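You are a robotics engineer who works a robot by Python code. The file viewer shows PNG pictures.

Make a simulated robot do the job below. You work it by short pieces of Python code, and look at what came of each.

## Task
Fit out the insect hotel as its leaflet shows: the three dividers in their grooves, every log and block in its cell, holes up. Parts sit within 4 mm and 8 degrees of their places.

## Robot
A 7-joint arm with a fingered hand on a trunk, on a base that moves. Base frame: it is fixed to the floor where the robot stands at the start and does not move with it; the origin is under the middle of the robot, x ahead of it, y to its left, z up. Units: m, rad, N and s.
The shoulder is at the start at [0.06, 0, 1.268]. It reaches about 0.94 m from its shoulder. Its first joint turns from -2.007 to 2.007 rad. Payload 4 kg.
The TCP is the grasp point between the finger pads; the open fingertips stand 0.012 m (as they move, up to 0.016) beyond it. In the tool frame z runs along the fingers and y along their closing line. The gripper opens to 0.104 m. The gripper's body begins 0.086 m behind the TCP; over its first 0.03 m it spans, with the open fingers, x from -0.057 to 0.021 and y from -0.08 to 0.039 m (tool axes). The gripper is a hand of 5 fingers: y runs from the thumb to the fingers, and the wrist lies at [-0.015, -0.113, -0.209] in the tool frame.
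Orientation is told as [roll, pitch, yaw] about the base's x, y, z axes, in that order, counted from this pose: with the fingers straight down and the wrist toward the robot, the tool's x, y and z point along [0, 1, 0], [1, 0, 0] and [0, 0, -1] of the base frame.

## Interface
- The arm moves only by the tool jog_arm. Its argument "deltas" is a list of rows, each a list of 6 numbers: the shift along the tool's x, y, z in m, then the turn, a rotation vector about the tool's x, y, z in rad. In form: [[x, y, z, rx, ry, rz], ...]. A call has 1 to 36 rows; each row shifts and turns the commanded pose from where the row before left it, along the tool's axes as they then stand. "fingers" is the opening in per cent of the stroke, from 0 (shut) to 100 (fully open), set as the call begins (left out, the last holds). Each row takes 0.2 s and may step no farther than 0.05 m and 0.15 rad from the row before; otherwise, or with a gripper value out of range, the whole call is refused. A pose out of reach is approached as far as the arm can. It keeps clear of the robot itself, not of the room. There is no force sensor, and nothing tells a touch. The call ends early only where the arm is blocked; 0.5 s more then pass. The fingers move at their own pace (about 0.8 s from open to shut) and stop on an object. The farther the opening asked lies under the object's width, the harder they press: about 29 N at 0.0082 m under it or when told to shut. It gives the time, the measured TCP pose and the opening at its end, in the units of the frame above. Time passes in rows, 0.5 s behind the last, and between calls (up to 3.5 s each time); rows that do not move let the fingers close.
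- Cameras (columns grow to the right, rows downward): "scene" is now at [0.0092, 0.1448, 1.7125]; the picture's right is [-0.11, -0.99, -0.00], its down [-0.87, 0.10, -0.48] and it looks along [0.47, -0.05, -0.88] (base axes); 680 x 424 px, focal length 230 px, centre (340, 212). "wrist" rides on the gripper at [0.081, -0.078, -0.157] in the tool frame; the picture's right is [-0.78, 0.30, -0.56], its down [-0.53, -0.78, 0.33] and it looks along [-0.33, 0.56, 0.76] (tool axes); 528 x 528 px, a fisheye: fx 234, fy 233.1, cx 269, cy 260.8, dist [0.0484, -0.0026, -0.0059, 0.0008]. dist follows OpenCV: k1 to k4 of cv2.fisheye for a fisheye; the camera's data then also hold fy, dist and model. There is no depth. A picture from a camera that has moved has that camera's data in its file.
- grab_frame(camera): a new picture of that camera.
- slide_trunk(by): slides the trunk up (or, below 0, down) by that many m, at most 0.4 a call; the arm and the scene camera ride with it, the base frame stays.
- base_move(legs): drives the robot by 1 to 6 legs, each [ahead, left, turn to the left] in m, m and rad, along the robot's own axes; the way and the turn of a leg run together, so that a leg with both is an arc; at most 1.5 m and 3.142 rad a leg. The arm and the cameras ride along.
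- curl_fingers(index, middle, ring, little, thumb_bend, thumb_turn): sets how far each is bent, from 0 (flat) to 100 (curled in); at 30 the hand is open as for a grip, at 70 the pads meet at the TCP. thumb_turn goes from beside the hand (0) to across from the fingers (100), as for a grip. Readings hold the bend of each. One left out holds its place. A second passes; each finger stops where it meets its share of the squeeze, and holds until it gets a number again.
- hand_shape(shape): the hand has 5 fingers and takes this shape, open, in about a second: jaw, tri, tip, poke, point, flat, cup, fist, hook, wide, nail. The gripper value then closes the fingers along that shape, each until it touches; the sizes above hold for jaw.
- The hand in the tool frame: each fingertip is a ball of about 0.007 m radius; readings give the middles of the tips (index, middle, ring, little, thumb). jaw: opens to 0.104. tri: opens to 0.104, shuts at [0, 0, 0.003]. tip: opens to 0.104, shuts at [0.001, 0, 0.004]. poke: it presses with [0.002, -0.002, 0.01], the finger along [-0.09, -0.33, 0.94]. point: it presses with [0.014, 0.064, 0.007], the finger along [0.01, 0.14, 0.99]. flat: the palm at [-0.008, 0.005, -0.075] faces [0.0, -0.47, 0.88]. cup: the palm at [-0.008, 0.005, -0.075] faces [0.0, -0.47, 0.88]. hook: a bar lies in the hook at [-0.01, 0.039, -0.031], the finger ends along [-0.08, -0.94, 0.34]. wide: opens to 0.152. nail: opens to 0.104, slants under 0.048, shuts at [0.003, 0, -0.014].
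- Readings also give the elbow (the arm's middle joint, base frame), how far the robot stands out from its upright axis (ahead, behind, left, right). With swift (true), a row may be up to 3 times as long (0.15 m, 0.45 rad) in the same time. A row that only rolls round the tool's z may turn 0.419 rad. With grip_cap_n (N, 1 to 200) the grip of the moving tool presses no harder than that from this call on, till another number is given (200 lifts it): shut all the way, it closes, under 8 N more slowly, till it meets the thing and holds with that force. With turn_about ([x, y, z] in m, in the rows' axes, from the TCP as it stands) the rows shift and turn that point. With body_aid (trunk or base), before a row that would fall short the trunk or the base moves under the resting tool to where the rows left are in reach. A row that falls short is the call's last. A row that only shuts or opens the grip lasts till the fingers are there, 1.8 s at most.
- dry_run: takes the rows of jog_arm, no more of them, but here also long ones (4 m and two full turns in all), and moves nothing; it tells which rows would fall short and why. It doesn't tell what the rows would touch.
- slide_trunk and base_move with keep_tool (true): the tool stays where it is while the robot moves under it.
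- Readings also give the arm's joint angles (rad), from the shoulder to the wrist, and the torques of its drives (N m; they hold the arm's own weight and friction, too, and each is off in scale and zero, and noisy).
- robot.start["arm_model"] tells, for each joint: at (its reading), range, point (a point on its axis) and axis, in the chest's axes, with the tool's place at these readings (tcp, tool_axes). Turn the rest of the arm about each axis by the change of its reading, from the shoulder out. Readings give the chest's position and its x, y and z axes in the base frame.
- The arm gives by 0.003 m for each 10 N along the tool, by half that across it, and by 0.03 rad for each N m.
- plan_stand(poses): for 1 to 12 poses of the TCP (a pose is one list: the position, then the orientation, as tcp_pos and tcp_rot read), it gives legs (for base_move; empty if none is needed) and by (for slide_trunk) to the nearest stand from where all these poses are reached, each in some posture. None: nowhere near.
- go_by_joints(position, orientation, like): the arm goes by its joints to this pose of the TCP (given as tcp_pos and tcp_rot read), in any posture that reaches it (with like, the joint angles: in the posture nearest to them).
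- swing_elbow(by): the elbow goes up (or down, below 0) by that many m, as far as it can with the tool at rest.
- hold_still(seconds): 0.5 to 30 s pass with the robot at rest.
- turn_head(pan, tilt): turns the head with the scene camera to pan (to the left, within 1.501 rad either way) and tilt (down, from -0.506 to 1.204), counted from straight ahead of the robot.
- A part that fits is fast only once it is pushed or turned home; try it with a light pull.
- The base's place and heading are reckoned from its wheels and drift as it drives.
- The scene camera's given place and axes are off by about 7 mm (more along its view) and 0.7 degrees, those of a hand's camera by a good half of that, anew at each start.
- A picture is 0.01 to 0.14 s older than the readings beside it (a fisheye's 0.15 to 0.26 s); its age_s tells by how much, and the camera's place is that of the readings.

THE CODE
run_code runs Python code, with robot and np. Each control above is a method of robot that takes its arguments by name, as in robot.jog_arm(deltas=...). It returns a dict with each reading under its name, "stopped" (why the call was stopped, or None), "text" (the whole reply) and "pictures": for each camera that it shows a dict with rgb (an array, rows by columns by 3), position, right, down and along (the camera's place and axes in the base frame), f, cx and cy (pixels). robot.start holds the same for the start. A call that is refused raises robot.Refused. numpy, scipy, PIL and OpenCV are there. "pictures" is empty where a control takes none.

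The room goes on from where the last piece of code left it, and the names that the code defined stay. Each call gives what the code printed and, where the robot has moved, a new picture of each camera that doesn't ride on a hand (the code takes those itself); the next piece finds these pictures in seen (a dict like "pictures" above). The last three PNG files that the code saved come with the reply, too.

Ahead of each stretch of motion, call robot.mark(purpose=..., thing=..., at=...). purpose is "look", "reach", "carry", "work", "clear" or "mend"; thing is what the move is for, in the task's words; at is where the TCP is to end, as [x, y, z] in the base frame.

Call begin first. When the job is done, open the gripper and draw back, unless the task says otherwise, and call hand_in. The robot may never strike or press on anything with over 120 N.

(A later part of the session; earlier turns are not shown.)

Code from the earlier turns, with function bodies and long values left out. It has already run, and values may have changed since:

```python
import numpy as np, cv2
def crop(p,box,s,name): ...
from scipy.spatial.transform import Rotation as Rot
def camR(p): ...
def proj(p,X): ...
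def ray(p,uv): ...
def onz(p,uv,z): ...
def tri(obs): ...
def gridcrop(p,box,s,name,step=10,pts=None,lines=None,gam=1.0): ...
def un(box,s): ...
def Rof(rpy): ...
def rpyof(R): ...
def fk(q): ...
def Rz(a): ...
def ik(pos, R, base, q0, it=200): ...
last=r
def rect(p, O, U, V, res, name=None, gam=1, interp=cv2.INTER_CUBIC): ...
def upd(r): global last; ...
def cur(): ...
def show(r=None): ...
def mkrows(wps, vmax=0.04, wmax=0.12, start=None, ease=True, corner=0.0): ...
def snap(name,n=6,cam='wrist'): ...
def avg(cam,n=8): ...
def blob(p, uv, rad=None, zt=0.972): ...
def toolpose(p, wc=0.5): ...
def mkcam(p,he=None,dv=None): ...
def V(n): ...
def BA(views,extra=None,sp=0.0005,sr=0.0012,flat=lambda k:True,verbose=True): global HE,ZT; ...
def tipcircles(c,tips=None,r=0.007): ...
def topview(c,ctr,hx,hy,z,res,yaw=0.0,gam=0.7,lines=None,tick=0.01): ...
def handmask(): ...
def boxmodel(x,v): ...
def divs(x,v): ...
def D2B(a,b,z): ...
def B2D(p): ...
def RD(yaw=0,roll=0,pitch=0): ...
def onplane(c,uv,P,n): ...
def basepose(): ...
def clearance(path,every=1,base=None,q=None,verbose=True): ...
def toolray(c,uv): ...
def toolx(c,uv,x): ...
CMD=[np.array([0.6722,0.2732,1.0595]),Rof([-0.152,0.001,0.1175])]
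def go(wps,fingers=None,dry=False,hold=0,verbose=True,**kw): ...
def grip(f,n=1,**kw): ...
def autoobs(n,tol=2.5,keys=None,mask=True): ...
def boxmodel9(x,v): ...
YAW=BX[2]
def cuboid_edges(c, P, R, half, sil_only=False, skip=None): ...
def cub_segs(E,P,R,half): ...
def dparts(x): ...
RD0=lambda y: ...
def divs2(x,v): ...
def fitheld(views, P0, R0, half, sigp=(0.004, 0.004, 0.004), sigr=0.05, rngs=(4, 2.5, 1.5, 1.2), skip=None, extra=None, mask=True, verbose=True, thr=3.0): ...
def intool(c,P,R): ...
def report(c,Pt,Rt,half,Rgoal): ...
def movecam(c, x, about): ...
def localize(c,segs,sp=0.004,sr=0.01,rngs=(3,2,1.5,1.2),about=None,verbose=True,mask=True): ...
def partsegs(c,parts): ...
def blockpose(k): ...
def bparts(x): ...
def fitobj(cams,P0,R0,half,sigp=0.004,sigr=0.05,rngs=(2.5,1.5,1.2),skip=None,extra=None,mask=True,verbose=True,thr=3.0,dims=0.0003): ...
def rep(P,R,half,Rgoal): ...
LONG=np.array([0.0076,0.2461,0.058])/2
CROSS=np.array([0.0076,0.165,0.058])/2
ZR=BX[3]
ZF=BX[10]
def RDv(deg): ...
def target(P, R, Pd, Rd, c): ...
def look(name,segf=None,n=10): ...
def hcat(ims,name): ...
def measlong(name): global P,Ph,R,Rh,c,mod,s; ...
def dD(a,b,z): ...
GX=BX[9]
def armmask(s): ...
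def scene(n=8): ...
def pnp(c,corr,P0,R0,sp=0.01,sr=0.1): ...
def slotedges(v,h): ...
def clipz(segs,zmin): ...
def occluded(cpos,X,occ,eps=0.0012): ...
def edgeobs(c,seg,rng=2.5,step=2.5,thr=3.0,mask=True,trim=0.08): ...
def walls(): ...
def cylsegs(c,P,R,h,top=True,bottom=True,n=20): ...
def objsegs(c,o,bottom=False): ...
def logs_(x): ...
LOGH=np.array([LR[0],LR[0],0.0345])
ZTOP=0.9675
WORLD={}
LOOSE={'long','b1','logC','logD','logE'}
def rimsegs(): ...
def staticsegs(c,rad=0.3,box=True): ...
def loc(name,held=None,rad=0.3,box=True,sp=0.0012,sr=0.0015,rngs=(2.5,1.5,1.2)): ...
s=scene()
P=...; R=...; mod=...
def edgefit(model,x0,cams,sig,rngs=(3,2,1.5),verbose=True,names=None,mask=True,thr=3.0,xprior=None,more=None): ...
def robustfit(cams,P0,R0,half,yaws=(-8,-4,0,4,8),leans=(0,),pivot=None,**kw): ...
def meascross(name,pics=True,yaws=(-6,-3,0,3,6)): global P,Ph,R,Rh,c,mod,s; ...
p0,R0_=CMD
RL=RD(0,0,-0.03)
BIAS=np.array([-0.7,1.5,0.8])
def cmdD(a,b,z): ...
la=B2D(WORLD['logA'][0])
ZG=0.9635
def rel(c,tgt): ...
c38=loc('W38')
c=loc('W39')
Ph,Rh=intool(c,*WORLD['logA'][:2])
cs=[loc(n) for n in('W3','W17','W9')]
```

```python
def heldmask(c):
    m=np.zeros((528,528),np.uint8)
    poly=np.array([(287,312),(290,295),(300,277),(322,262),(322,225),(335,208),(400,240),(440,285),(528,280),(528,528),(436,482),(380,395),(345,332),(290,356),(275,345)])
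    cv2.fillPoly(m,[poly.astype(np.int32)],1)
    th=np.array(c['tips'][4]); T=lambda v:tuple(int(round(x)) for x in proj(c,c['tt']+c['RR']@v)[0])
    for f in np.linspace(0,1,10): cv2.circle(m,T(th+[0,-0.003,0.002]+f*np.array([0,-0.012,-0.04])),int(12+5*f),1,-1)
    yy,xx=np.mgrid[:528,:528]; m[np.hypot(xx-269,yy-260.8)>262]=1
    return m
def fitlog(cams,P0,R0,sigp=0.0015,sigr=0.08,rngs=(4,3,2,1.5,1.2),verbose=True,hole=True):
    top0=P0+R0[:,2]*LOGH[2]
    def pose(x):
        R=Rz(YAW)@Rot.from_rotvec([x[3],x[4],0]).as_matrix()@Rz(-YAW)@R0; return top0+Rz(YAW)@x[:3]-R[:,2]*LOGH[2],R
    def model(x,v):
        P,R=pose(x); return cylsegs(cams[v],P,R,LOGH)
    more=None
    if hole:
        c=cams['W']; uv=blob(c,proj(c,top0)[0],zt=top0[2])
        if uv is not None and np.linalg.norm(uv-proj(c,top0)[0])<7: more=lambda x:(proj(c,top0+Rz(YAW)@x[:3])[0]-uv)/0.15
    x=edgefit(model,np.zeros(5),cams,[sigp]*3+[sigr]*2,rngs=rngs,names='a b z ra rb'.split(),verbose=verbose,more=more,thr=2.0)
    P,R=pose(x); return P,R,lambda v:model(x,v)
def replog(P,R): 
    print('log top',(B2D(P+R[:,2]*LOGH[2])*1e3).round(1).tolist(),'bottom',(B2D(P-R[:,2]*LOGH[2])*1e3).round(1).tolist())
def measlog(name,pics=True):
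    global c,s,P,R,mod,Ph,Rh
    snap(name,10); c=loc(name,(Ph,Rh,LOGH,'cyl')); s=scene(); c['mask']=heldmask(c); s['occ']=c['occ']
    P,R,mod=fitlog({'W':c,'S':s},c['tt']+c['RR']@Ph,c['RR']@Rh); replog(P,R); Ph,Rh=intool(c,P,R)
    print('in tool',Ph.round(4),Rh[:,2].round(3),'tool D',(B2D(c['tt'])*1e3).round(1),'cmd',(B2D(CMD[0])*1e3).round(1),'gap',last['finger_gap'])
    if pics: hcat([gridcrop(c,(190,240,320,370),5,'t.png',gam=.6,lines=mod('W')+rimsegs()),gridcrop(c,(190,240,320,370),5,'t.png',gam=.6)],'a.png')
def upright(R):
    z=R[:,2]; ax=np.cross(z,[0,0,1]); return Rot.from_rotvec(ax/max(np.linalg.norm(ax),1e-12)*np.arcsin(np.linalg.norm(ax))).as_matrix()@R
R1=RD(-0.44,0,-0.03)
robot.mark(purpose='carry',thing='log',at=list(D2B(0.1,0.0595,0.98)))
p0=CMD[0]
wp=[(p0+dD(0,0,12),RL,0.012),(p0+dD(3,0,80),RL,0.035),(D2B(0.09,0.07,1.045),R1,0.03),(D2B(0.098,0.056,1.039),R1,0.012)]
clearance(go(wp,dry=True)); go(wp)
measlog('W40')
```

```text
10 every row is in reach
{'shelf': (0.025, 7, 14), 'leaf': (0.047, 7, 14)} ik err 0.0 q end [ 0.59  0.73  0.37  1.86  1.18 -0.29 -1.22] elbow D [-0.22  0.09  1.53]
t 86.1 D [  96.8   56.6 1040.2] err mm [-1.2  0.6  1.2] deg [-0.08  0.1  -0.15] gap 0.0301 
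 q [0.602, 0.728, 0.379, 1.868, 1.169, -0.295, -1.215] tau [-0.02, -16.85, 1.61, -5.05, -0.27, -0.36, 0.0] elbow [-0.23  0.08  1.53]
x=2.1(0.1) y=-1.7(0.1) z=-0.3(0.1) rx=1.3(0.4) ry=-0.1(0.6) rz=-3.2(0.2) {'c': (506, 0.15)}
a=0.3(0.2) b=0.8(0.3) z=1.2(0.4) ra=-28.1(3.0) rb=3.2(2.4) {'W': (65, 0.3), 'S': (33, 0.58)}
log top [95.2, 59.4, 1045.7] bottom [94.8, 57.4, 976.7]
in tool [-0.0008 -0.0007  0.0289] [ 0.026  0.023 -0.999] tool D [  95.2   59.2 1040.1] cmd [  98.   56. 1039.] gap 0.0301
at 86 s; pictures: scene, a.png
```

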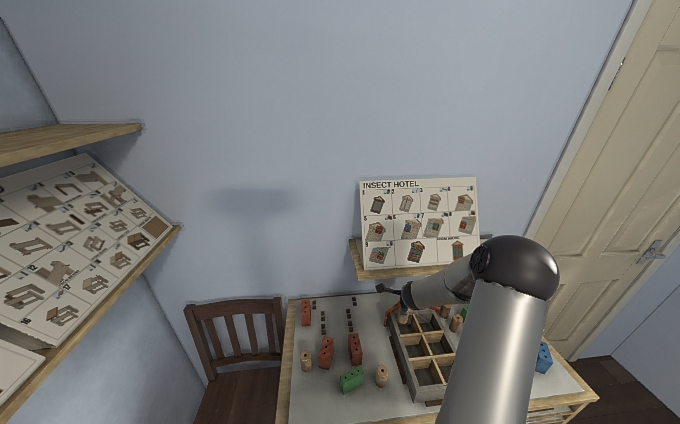

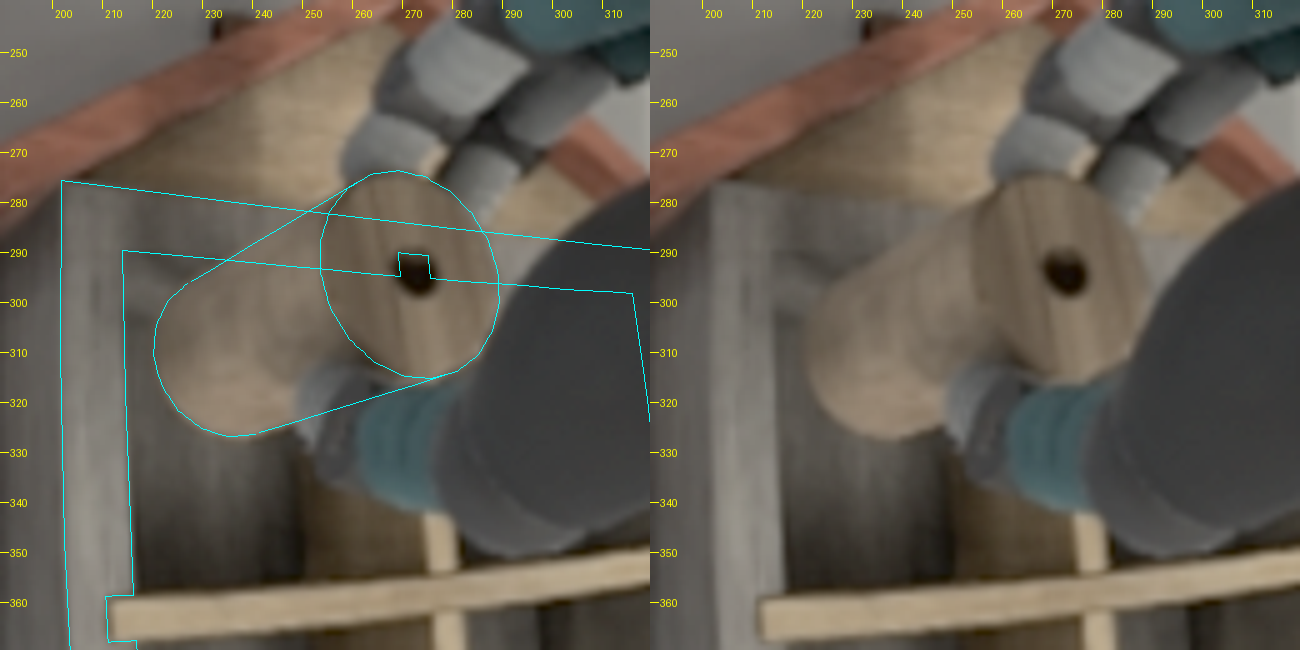

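```python
def fitlog(cams,P0,R0,sigp=0.0012,sigr=0.06,rngs=(4,3,2,1.5,1.2),verbose=True):
    top0=P0+R0[:,2]*LOGH[2]
    def pose(x):
        R=Rz(YAW)@Rot.from_rotvec([x[3],x[4],0]).as_matrix()@Rz(-YAW)@R0; return top0+Rz(YAW)@x[:3]-R[:,2]*LOGH[2],R
    def model(x,v):
        P,R=pose(x); return cylsegs(cams[v],P,R,LOGH)
    x=edgefit(model,np.zeros(5),cams,[sigp]*3+[sigr]*2,rngs=rngs,names='a b z ra rb'.split(),verbose=verbose,thr=2.0)
    P,R=pose(x); return P,R,lambda v:model(x,v)
P,R,mod=fitlog({'W':c,'S':s},P-[0,0,0.001],R); replog(P,R); Ph,Rh=intool(c,P,R)
def logwp(a,b,zb,v): 
    t=target(P,R,D2B(a,b,zb+LOGH[2]),upright(R),c); return (t[0],t[1],v)
zb=0.9805-(c['tt'][2]-(P[2]-LOGH[2])); print(zb)
go([logwp(0.0975,0.0572,0.962,0.007),logwp(0.0997,0.0592,0.935,0.009),logwp(0.1000,0.0593,zb,0.007)])
measlog('W41')
```

```text
a=0.8(0.2) b=-0.4(0.3) z=0.2(0.4) ra=-1.2(2.9) rb=11.3(2.5) {'W': (65, 0.25), 'S': (32, 0.59)}
log top [95.9, 59.0, 1044.8] bottom [94.8, 56.9, 975.9]
0.9162932810554582
t 88.5 D [100.2  57.2 980.7] err mm [-1.9  0.8  1.3] deg [-0.01 -0.22 -0.08] gap 0.0303 
 q [0.705, 0.929, 0.494, 1.831, 0.848, -0.405, -1.004] tau [-0.57, -17.74, 4.1, -5.03, -0.5, -0.46, 0.14] elbow [-0.2   0.04  1.48]
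x=-1.2(0.1) y=-0.1(0.0) z=-0.2(0.1) rx=3.0(0.4) ry=0.4(0.6) rz=-1.3(0.2) {'c': (399, 0.15)}
a=-1.2(0.2) b=-1.8(0.3) z=-2.2(0.5) ra=-19.7(8.6) rb=-56.8(8.4) {'W': (49, 0.31), 'S': (21, 0.55)}
log top [100.8, 55.1, 983.3] bottom [105.0, 53.7, 914.4]
in tool [-0.003   0.0015  0.0318] [ 0.026 -0.027 -0.999] tool D [101.4  57.2 980.7] cmd [102.1  56.4 979.4] gap 0.0303
at 89 s; pictures: scene, a.png
```

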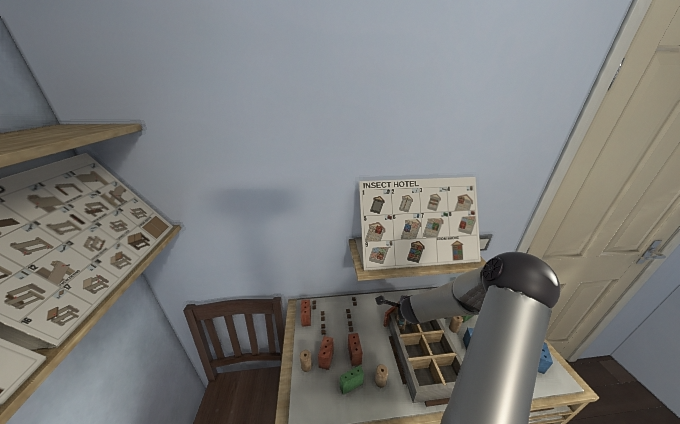

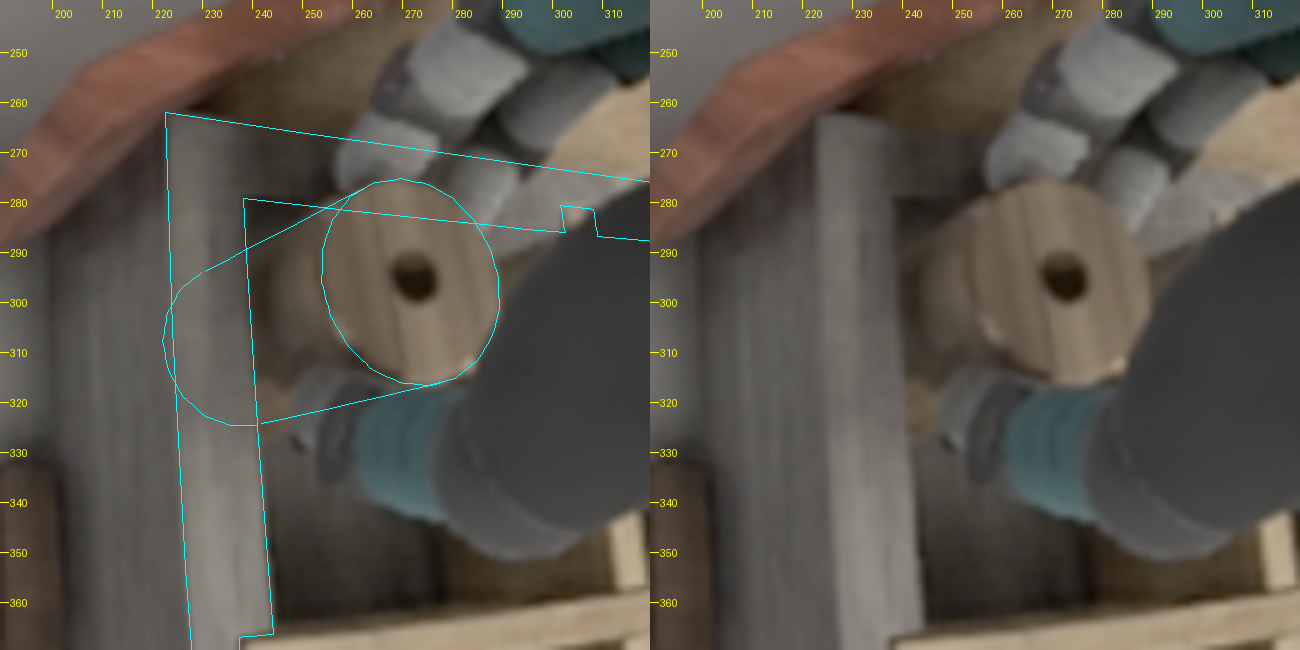

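```python
Ph,Rh=np.array([-0.0008,-0.0005,0.0297]),np.array(Rh)
c40=loc('W40'); Ph,Rh=intool(c40,(D2B(.0959,.059,1.0448)+D2B(.0948,.0569,.9759))/2,RDv([-1.74,0.9,0])@np.eye(3))
def fitlog(cams,P0,R0,sigp=(0.0012,0.0012,0.0012),sigr=0.06,rngs=(4,3,2,1.5,1.2),verbose=True):
    top0=P0+R0[:,2]*LOGH[2]
    def pose(x):
        R=Rz(YAW)@Rot.from_rotvec([x[3],x[4],0]).as_matrix()@Rz(-YAW)@R0; return top0+Rz(YAW)@x[:3]-R[:,2]*LOGH[2],R
    def model(x,v):
        P,R=pose(x); return cylsegs(cams[v],P,R,LOGH)
    x=edgefit(model,np.zeros(5),cams,list(sigp)+[sigr]*2,rngs=rngs,names='a b z ra rb'.split(),verbose=verbose,thr=2.0)
    P,R=pose(x); return P,R,lambda v:model(x,v)
def measlog(name,pics=True,deep=False):
    global c,s,P,R,mod,Ph,Rh
    snap(name,10); c=loc(name,(Ph,Rh,LOGH,'cyl')); s=scene(); c['mask']=heldmask(c); s['occ']=c['occ']
    kw=dict(sigp=(.0012,.0012,.0001),sigr=0.004,rngs=(2.5,1.5,1.2)) if deep else dict(sigp=(.0012,.0012,.0003))
    P,R,mod=fitlog({'W':c} if deep else {'W':c,'S':s},c['tt']+c['RR']@Ph,c['RR']@Rh,**kw); replog(P,R); Ph,Rh=intool(c,P,R)
    print('in tool',Ph.round(4),Rh[:,2].round(3),'tool D',(B2D(c['tt'])*1e3).round(1),'cmd',(B2D(CMD[0])*1e3).round(1),'gap',last['finger_gap'])
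    if pics: hcat([gridcrop(c,(190,240,320,370),5,'t.png',gam=.6,lines=mod('W')+rimsegs()),gridcrop(c,(190,240,320,370),5,'t.png',gam=.6)],'a.png')
go([(CMD[0]+dD(-1.0,3.8,0),CMD[1])],vmax=0.002)
measlog('W42',deep=True)
```

```text
x=2.1(0.1) y=-1.7(0.1) z=-0.3(0.1) rx=1.3(0.4) ry=0.0(0.6) rz=-3.1(0.2) {'c': (524, 0.15)}
t 89.2 D [ 99.9  58.1 981. ] err mm [-1.2 -2.2  1.6] deg [-0.04 -0.27 -0.25] gap 0.0296 
 q [0.703, 0.929, 0.497, 1.834, 0.846, -0.414, -0.998] tau [-1.68, -17.44, 4.39, -4.04, -0.39, -0.09, 0.13] elbow [-0.21  0.04  1.48]
x=-0.8(0.1) y=0.2(0.0) z=0.2(0.1) rx=2.9(0.4) ry=1.7(0.6) rz=-3.1(0.2) {'c': (396, 0.15)}
a=-1.3(0.1) b=-0.2(0.1) z=-0.0(0.1) ra=3.0(3.6) rb=0.8(3.7) {'W': (46, 0.54)}
log top [100.7, 57.4, 985.4] bottom [101.1, 57.5, 916.4]
in tool [-0.0017 -0.0013  0.0297] [ 0.03   0.034 -0.999] tool D [101.4  58.  980.7] cmd [101.1  60.2 979.4] gap 0.0296
at 89 s; pictures: scene, a.png
```

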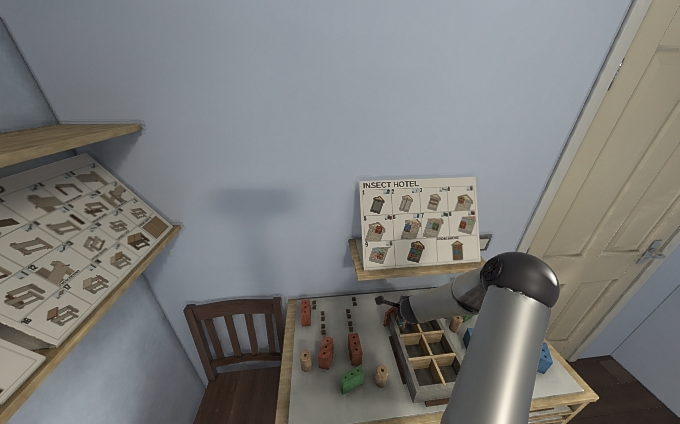

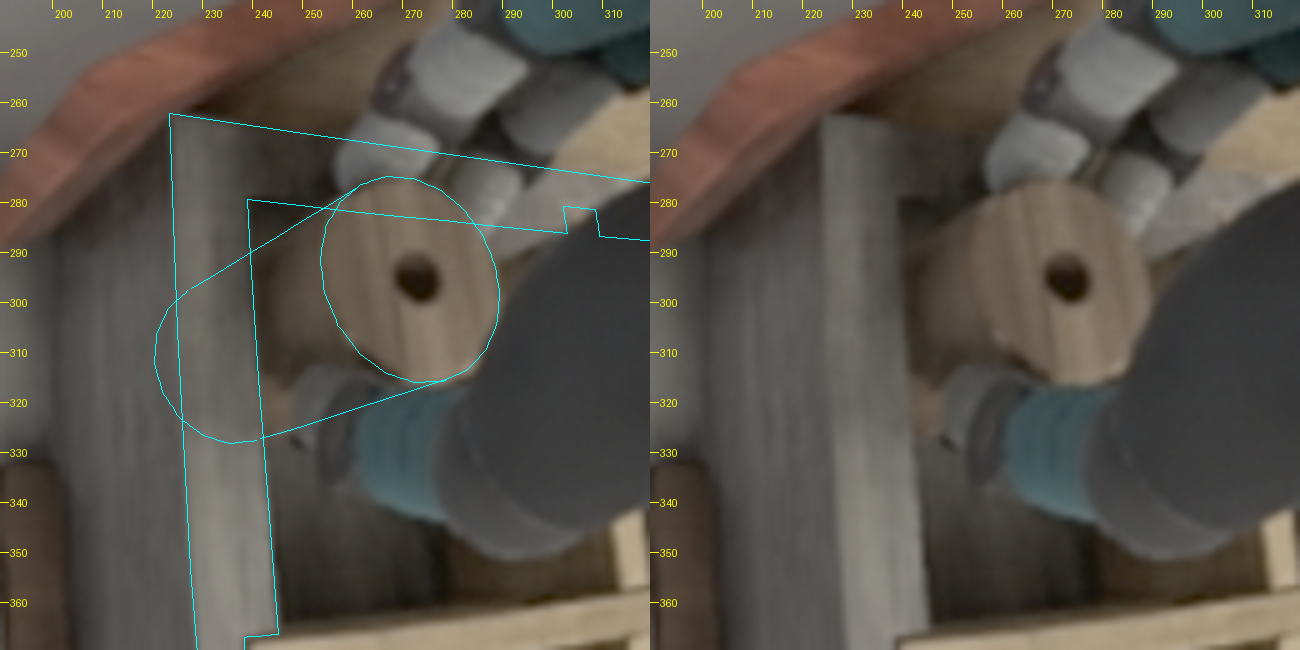

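```python
go([(CMD[0]+dD(-1.2,2.4,0.5),CMD[1])],vmax=0.0015)
measlog('W43',deep=True)
```

```text
t 90.0 D [ 99.2  60.8 981.7] err mm [-0.7 -1.9  1.8] deg [-0.04 -0.27 -0.14] gap 0.0293 
 q [0.703, 0.925, 0.503, 1.845, 0.843, -0.421, -0.991] tau [-0.76, -18.03, 4.41, -2.41, -0.27, 0.14, 0.08] elbow [-0.2   0.04  1.48]
x=-1.4(0.1) y=-0.7(0.0) z=0.0(0.1) rx=2.5(0.4) ry=0.7(0.6) rz=-2.0(0.3) {'c': (392, 0.14)}
a=0.9(0.1) b=-1.0(0.1) z=-0.0(0.1) ra=2.9(3.8) rb=-0.2(3.7) {'W': (42, 0.73)}
log top [101.3, 59.9, 985.4] bottom [101.7, 60.1, 916.4]
in tool [-0.0021 -0.0001  0.0297] [ 0.027  0.035 -0.999] tool D [101.   61.5 980.7] cmd [ 99.9  62.6 979.9] gap 0.0293
at 90 s; pictures: scene, a.png
```

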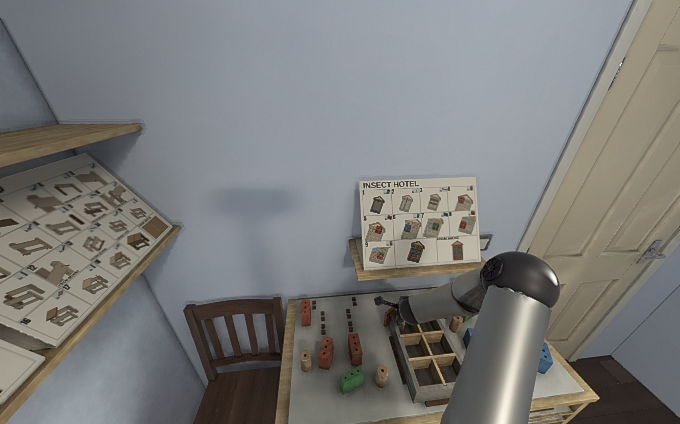

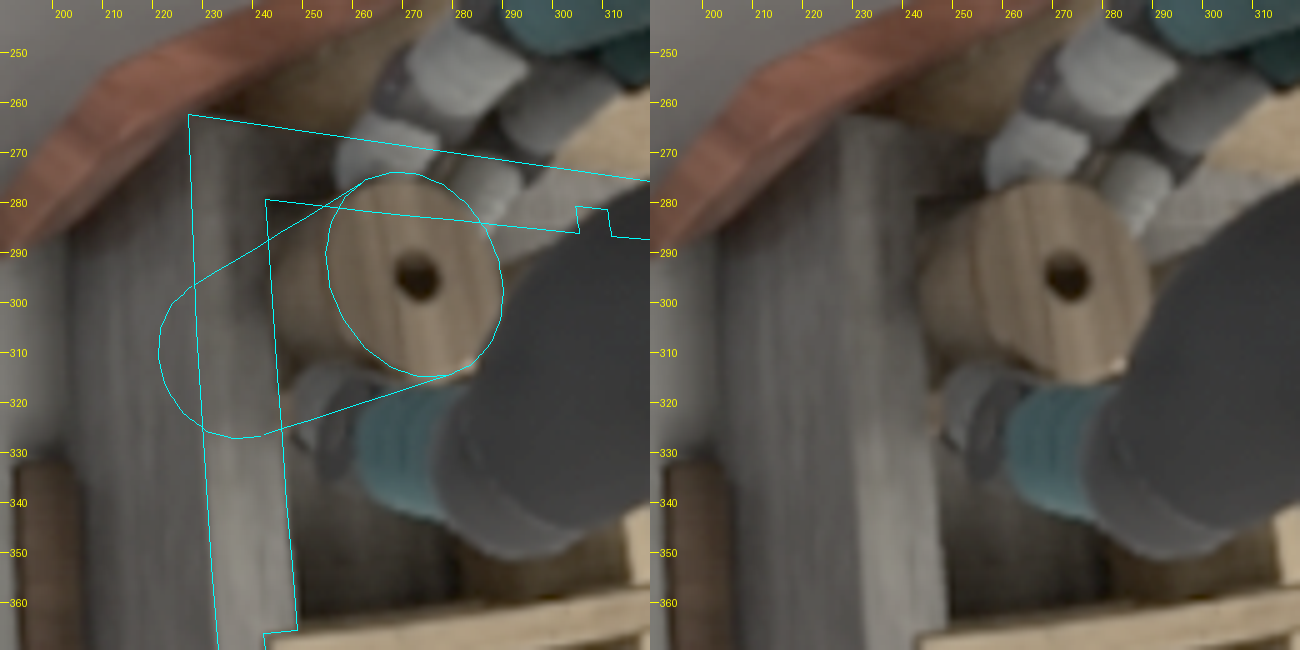

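```python
p0,R0_=CMD
robot.mark(purpose='clear',thing='log',at=list(p0+dD(-10,8,28)))
grip(41)
go([(p0+dD(0,0,14),R0_,0.012),(p0+dD(-25,12,28),RD(-0.3,0,-0.03),0.02)],fingers=48,ease=False)
snap('W44',10); c=loc('W44')
WORLD['L1']=(D2B(0.1,0.06,ZF+0.0345),np.eye(3),LOGH,'cyl'); LOOSE.add('L1')
gridcrop(c,(160,190,360,390),6,'a.png',gam=.6,lines=objsegs(c,WORLD['L1'])+rimsegs())
```

```text
t 91.4 gap 0.0442 bend [54.0, 52.0, 95.0, 97.0, 53.0, 100.0] tips [[0.0093, 0.0277, 0.0038], [-0.0083, 0.0304, 0.0038], [-0.0021, -0.0287, 0.0031]] D [ 99.1  61.8 980.9] None
t 92.7 D [  73.9   73.2 1007.5] err mm [-1.  -1.4 -0.4] deg [-0.14 -0.08 -0.15] gap 0.0482 
 q [0.752, 0.817, 0.527, 1.946, 0.792, -0.351, -1.058] tau [0.04, -17.0, 2.53, -3.52, -0.12, -0.33, -0.04] elbow [-0.23  0.04  1.5 ]
x=-1.0(0.1) y=-1.0(0.0) z=-0.1(0.1) rx=-0.0(0.3) ry=1.3(0.5) rz=2.5(0.2) {'c': (583, 0.17)}
at 93 s; pictures: scene, a.png
```

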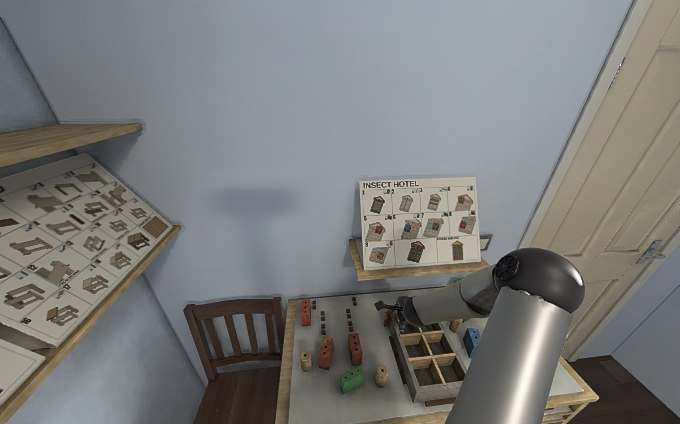

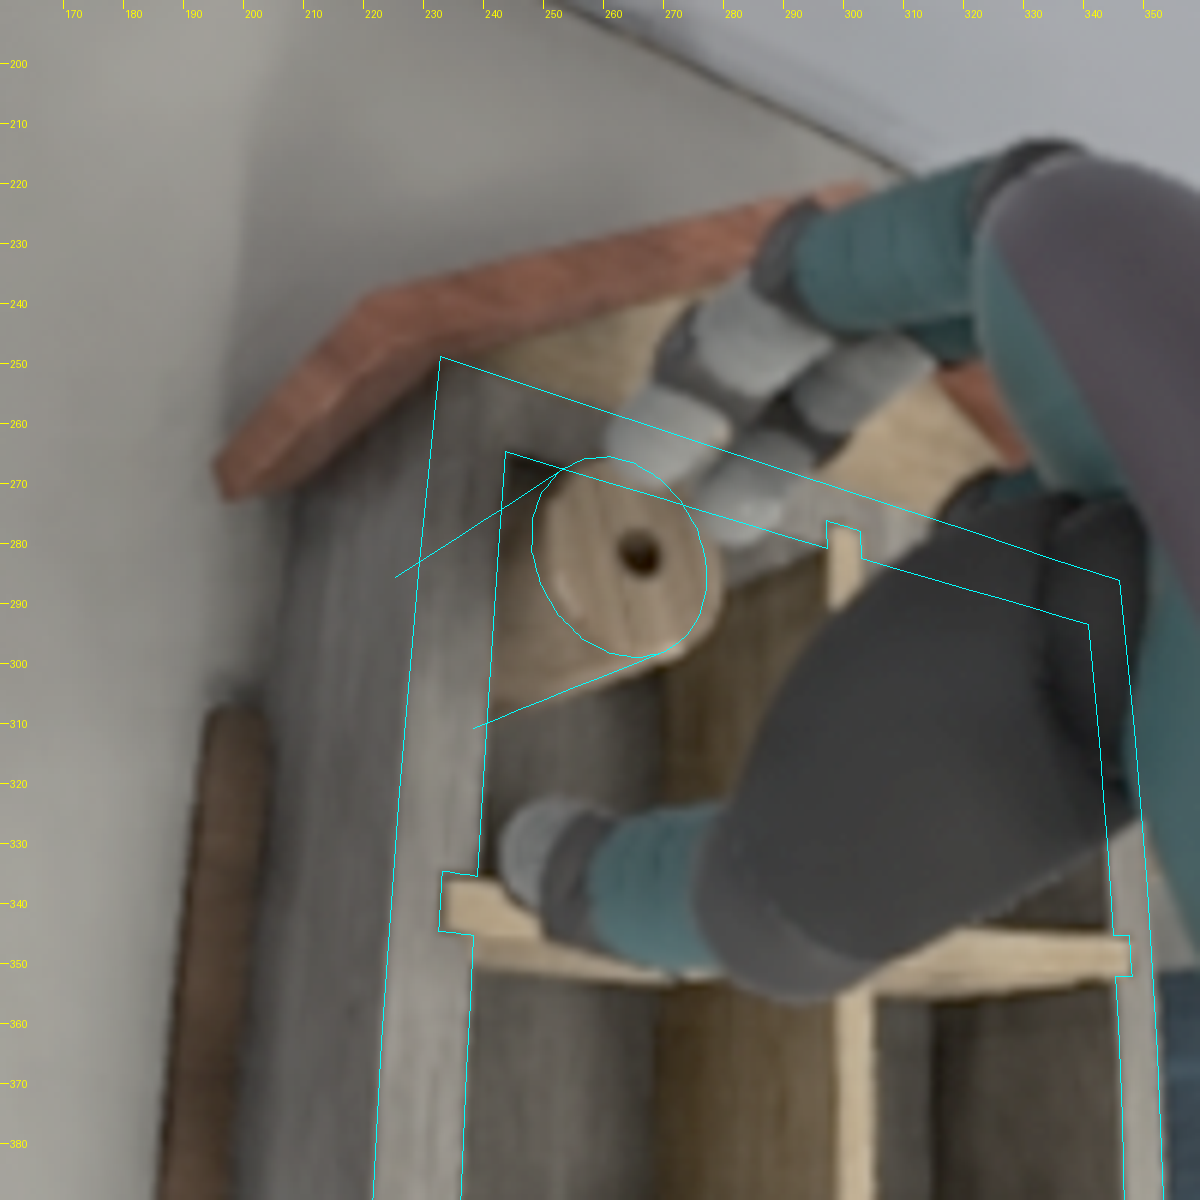

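```python
def chroma(c,wl=0.35):
    q=dict(c); f=c['rgb'].astype(np.float32); lum=f.mean(2)
    q['rgb']=np.stack([lum*wl*1.7,(f[...,0]-f[...,2])*1.6,(f[...,0]-f[...,1])*1.0],2); return q
def holesegs(P,R,r=0.0047,n=10):
    an=np.linspace(0,2*np.pi,n+1); ring=lambda a:P+R@np.array([r*np.cos(a),r*np.sin(a),LOGH[2]])
    return [[ring(a),ring(b)] for a,b in zip(an[:-1],an[1:])]
# hole radius from a log at rest
cq=loc('W38'); o=(D2B(la[0],la[1],ZTOP-0.0345),np.eye(3))
x=edgefit(lambda x,v:holesegs(o[0]+[x[1],x[2],0],o[1],x[0]),[0.0047,0,0],{'W':cq},[.001,.001,.001],rngs=(2,1.5),names=['r','x','y']); HR=x[0]
def fitlog(cams,P0,R0,sigp=(0.0012,0.0012,0.0012),sigr=0.06,rngs=(4,3,2,1.5,1.2),verbose=True):
    top0=P0+R0[:,2]*LOGH[2]; cams={v:chroma(c) for v,c in cams.items()}
    def pose(x):
        R=Rz(YAW)@Rot.from_rotvec([x[3],x[4],0]).as_matrix()@Rz(-YAW)@R0; return top0+Rz(YAW)@x[:3]-R[:,2]*LOGH[2],R
    def model(x,v):
        P,R=pose(x); return cylsegs(cams[v],P,R,LOGH)+(holesegs(P,R,HR) if v[0]=='W' else [])
    x=edgefit(model,np.zeros(5),cams,list(sigp)+[sigr]*2,rngs=rngs,names='a b z ra rb'.split(),verbose=verbose,thr=2.0)
    P,R=pose(x); return P,R,lambda v:model(x,v)
for n in('W39',):
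    q=loc(n); q['mask']=heldmask(q); P,R,mod=fitlog({'W':q},o[0]+[.001,.001,0],o[1],sigp=(.002,.002,.0003)); replog(P,R); print('truth',la)
for n,P0 in(('W40',D2B(.0955,.058,1.0103)),('W43',D2B(.1,.06,0.9509))):
    q=loc(n); q['mask']=heldmask(q); P,R,mod=fitlog({'W':q},P0,np.eye(3),sigp=(.002,.002,.0003),sigr=0.02); replog(P,R)
s=scene(); s['occ']=walls(); c['mask']=heldmask(c); c['occ']=walls()
P,R,mod=fitlog({'W':c,'S':s},D2B(0.099,0.0577,ZF+0.0345),np.eye(3),sigp=(.002,.002,.002),sigr=0.001); replog(P,R)
WORLD['L1']=(P,np.eye(3),LOGH,'cyl')
lb=B2D(WORLD['logB'][0])
robot.mark(purpose='reach',thing='log',at=list(D2B(lb[0],lb[1],ZG)))
go([(D2B(lb[0]+0.01,lb[1]-0.01,1.0),RL,0.035),(D2B(lb[0]+0.0005,lb[1]+0.001,0.988),RL,0.02)])
snap('W45',8); c=loc('W45'); print('true tool D',(B2D(c['tt'])*1e3).round(1),lb)
gridcrop(c,(160,190,400,430),5,'a.png',gam=.6,lines=objsegs(c,WORLD['L1'])+objsegs(c,WORLD['logB']))
```

```text
x=-0.7(0.0) y=-0.3(0.0) z=-0.0(0.0) rx=-0.9(0.2) ry=1.0(0.6) rz=0.2(0.1) {'c': (728, 0.22)}
r=4.6(0.2) x=0.2(0.2) y=0.2(0.2) {'W': (11, 0.1)}
x=-0.6(0.0) y=-0.3(0.0) z=0.4(0.0) rx=-1.1(0.2) ry=0.7(0.6) rz=0.5(0.1) {'c': (731, 0.22)}
a=-0.7(0.2) b=-0.9(0.2) z=0.1(0.3) ra=7.1(2.6) rb=-0.1(2.7) {'W': (87, 0.23)}
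log top [39.1, 154.7, 967.6] bottom [39.1, 155.1, 898.6]
truth [0.03870075 0.15463462 0.933     ]
x=2.1(0.1) y=-1.7(0.1) z=-0.2(0.1) rx=1.4(0.4) ry=-0.3(0.6) rz=-3.2(0.2) {'c': (517, 0.15)}
a=0.0(0.1) b=0.5(0.2) z=0.1(0.3) ra=-17.4(3.9) rb=10.1(2.5) {'W': (78, 0.31)}
log top [95.5, 58.5, 1044.9] bottom [94.8, 57.3, 975.9]
x=-1.4(0.1) y=-0.7(0.0) z=-0.0(0.1) rx=2.5(0.4) ry=0.8(0.6) rz=-1.9(0.2) {'c': (403, 0.15)}
a=0.5(0.1) b=0.1(0.2) z=-0.1(0.3) ra=22.2(10.1) rb=30.1(10.4) {'W': (60, 0.26)}
log top [100.5, 60.1, 985.3] bottom [98.4, 61.6, 916.3]
a=1.2(0.3) b=-0.5(0.4) z=0.4(0.6) ra=-0.2(1.0) rb=-0.0(1.0) {'W': (78, 0.34), 'S': (12, 0.57)}
log top [100.2, 57.2, 978.5] bottom [100.2, 57.2, 909.5]
t 94.7 D [-65.6 176.6 987.7] err mm [-1.8  0.  -0.3] deg [-0.17 -0.17 -0.32] gap 0.0482 
 q [0.979, 0.887, 0.768, 2.417, 0.335, -0.651, -0.946] tau [-0.22, -12.55, 2.89, -0.19, -0.41, -0.56, 0.01] elbow [-0.27 -0.01  1.49]
x=-3.0(0.0) y=1.2(0.0) z=-0.2(0.1) rx=-3.7(0.5) ry=0.9(0.7) rz=-1.2(0.2) {'c': (543, 0.2)}
true tool D [-62.8 175.5 988.2] [-0.06429658  0.17554794  0.933     ]
at 95 s; pictures: scene, a.png
```

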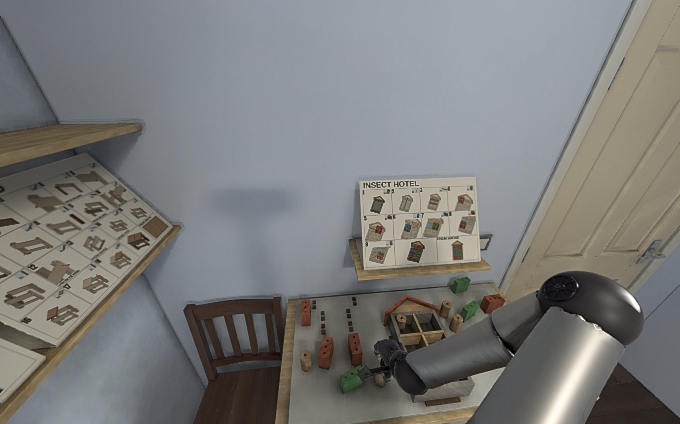

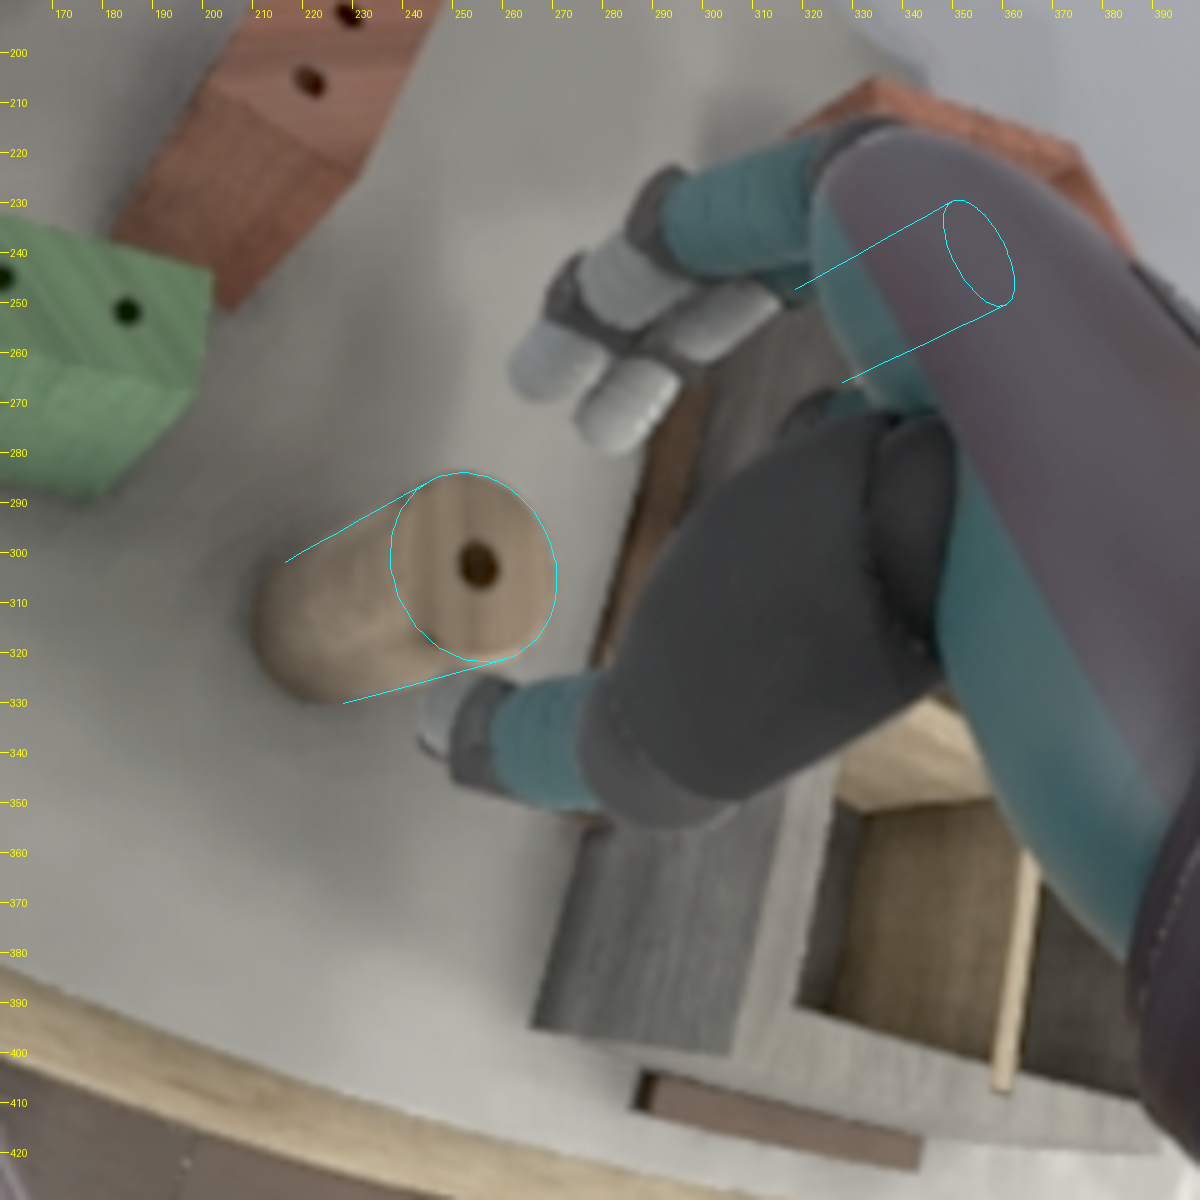

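```python
def picklog(k,name,Rt=None,zg=ZG):
    global c,Ph,Rh
    Rt=CMD[1] if Rt is None else Rt
    o=WORLD[k]; c['mask']=heldmask(c); c['occ']=[w for kk,w in WORLD.items() if kk!=k]+walls()
    P,R,_=fitlog({'W':c},o[0],np.eye(3),sigp=(.002,.002,.0002),sigr=0.0005,rngs=(3,2,1.5),verbose=False); print('log at',(B2D(P)*1e3).round(1),'was',(B2D(o[0])*1e3).round(1))
    WORLD[k]=(P,np.eye(3),LOGH,'cyl')
    tgt=np.r_[P[:2],zg]-Rt[:,1]*0.0005+Rt[:,0]*0.0003
    go([(rel(c,tgt),Rt)],vmax=0.012,verbose=False)
    grip(0,grip_cap_n=12)
    snap(name,8); c=loc(name); c['mask']=heldmask(c); c['occ']=[w for kk,w in WORLD.items() if kk!=k]+walls()
    P,R,mod=fitlog({'W':c},P,np.eye(3),sigp=(.002,.002,.0002),sigr=0.02); replog(P,R)
    Ph,Rh=intool(c,P,R); print('true tool',(B2D(c['tt'])*1e3).round(1),'in tool',Ph.round(4)); WORLD.pop(k)
picklog('logB','W46')
robot.mark(purpose='carry',thing='log',at=list(D2B(0.1,0.022,0.98)))
p0=CMD[0]
wp=[(p0+dD(0,0,12),RL,0.012),(p0+dD(3,-3,80),RL,0.035),(D2B(0.055,0.035,1.045),RL,0.04),(D2B(0.085,0.0225,1.038),RL,0.015)]
clearance(go(wp,dry=True)); go(wp)
measlog('W47')
```

```text
log at [-64.2 175.4 933. ] was [-64.3 175.5 933. ]
t 97.6 gap 0.0277 bend [59.0, 59.0, 99.0, 100.0, 60.0, 100.0] tips [[0.0092, 0.0208, 0.0033], [-0.0087, 0.0214, 0.0039], [0.0004, -0.0217, 0.003]] D [-66.6 177.1 961.3] None
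x=-0.7(0.0) y=0.4(0.0) z=-0.3(0.0) rx=-3.0(0.4) ry=-1.2(0.7) rz=-1.0(0.2) {'c': (556, 0.27)}
a=-0.8(0.1) b=0.1(0.1) z=-0.0(0.2) ra=23.0(5.6) rb=-2.7(5.1) {'W': (87, 0.39)}
log top [-65.1, 175.5, 967.4] bottom [-64.9, 177.1, 898.5]
true tool [-66.  176.2 962.2] in tool [0.     0.     0.0293]
11 every row is in reach
{'shelf': (0.034, 10, 14), 'leaf': (0.057, 10, 14)} ik err 0.0 q end [ 0.9   0.8   0.51  1.8   0.42  0.05 -1.05] elbow D [-0.26  0.02  1.51]
t 100.3 D [  83.9   22.1 1036.8] err mm [-1.1 -0.4 -1.2] deg [-0.12 -0.23 -0.32] gap 0.0277 
 q [0.906, 0.798, 0.522, 1.805, 0.403, 0.037, -1.031] tau [-0.18, -17.0, 3.02, -4.97, 0.03, -0.55, -0.01] elbow [-0.27  0.02  1.51]
x=0.7(0.1) y=-1.8(0.1) z=-1.3(0.1) rx=1.5(0.4) ry=-3.7(0.9) rz=-2.4(0.3) {'c': (343, 0.16)}
a=-0.1(0.2) b=0.1(0.2) z=-0.0(0.3) ra=-23.1(2.9) rb=-7.4(2.6) {'W': (84, 0.39), 'S': (32, 0.36)}
log top [83.8, 23.4, 1043.9] bottom [84.2, 23.1, 974.9]
in tool [-0.0007  0.0002  0.0293] [ 0.001  0.023 -1.   ] tool D [  82.9   24.  1038.8] cmd [  85.    22.5 1038. ] gap 0.0277
at 100 s; pictures: scene, a.png
```

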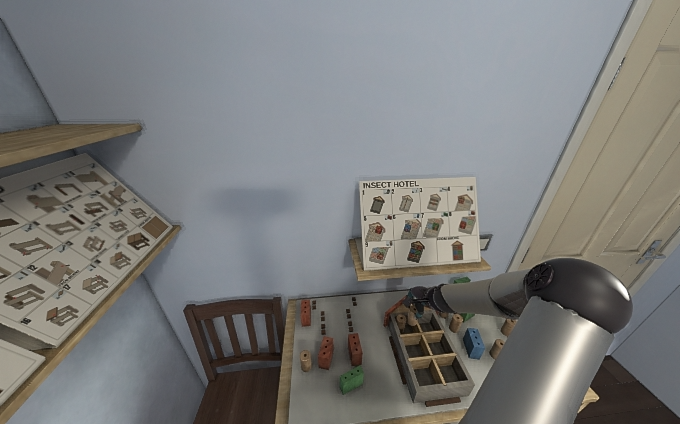

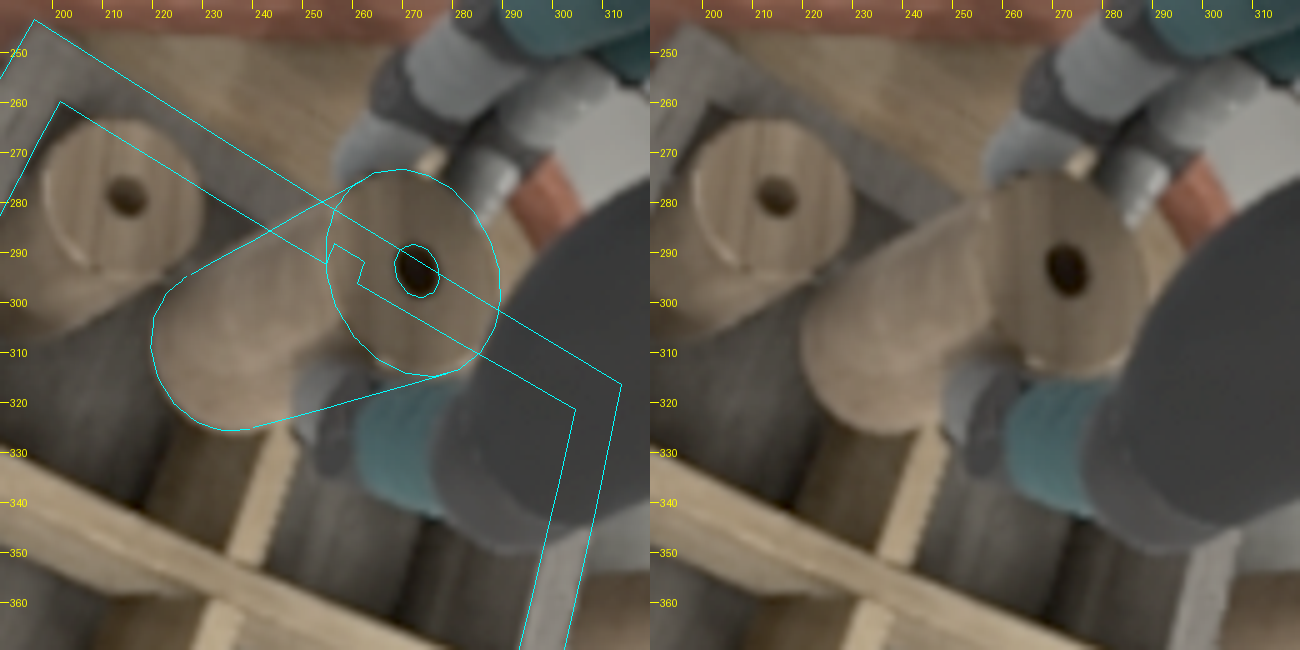

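```python
def topedges(o): 
    P,R,h=o[:3]; return [[P+R@(h*[s,-1,1]),P+R@(h*[s,1,1])] for s in(-1,1)]
def fitdividers(cams):
    base={'long':(0,np.pi/2,LONG),'cF':(GX,0,CROSS),'cN':(-GX,0,CROSS)}
    def parts(x):
        hh=lambda h:np.array([x[6],h[1],h[2]])
        return {'long':(D2B(0,x[0],ZR+x[7]-LONG[2]),RD0(np.pi/2+x[1]),hh(LONG)),'cF':(D2B(GX+x[2],0,ZR+x[7]-LONG[2]),RD0(x[3]),hh(CROSS)),'cN':(D2B(-GX+x[4],0,ZR+x[7]-LONG[2]),RD0(x[5]),hh(CROSS))}
    x=edgefit(lambda x,v:[s for o in parts(x).values() for s in topedges(o)],[0,0,0,0,0,0,0.0039,0],cams,[.0006,.004,.0006,.005,.0006,.005,.0003,.0005],rngs=(2,1.5,1.2),names='lb lyaw fa fyaw na nyaw ht z'.split())
    return parts(x)
cs={n:loc(n) for n in('W37','W44','W47')}
for q in cs.values(): q['occ']=walls()+[WORLD['L1']]
cs['W47']['occ']+=[(P,R,LOGH+0.002,'cyl')]
WORLD.update(fitdividers(cs)); LOOSE-={'long','cF','cN'}
_objsegs=objsegs
def staticsegs(c,rad=0.3,box=True):
    S=rimsegs() if box else []
    for k,o in WORLD.items():
        if k in('long','cF','cN'):
            if box: S+=topedges(o)
        elif k not in LOOSE and np.linalg.norm(o[0][:2]-c['tt'][:2])<rad: S+=objsegs(c,o)
    return S
zb=0.9805-(c['tt'][2]-(P[2]-LOGH[2])); print(zb)
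go([logwp(0.0845,0.0235,0.960,0.007),logwp(0.088,0.0233,0.935,0.009),logwp(0.094,0.0225,zb+0.002,0.006),logwp(0.0995,0.0222,zb,0.003)])
measlog('W48',deep=True)
```

```text
x=0.0(0.0) y=1.9(0.0) z=-0.1(0.1) rx=-1.8(0.2) ry=-0.3(0.7) rz=-0.9(0.2) {'c': (625, 0.2)}
x=-1.0(0.1) y=-1.0(0.0) z=-0.1(0.1) rx=0.0(0.3) ry=1.3(0.5) rz=2.7(0.2) {'c': (549, 0.17)}
x=0.7(0.1) y=-1.8(0.1) z=-1.3(0.1) rx=1.3(0.4) ry=-3.9(0.9) rz=-2.4(0.3) {'c': (364, 0.17)}
lb=-0.3(0.1) lyaw=1.4(0.5) fa=-0.1(0.0) fyaw=-0.2(0.7) na=-0.5(0.0) nyaw=-0.1(0.5) ht=4.0(0.0) z=-0.1(0.1) {'W37': (196, 0.2), 'W44': (240, 0.09), 'W47': (376, 0.09)}
0.9166846656333935
t 102.9 D [ 99.   20.5 981.4] err mm [-1.7 -0.7  1.7] deg [-0.3   0.06 -0.15] gap 0.0292 
 q [0.878, 0.969, 0.515, 1.724, 0.36, -0.038, -1.049] tau [-0.15, -17.9, 2.94, -4.37, 0.07, -0.57, -0.01] elbow [-0.24 -0.    1.47]
x=0.7(0.0) y=-1.1(0.0) z=0.1(0.1) rx=2.5(0.3) ry=-0.4(0.5) rz=1.0(0.2) {'c': (868, 0.17)}
a=-0.8(0.1) b=-0.5(0.1) z=-0.0(0.1) ra=1.0(3.5) rb=-2.7(3.1) {'W': (69, 0.43)}
log top [98.5, 21.1, 986.2] bottom [98.7, 21.0, 917.2]
in tool [-0.0011 -0.0005  0.0293] [ 0.    0.02 -1.  ] tool D [ 98.4  22.2 981.1] cmd [100.7  21.3 979.7] gap 0.0292
at 103 s; pictures: scene, a.png
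```

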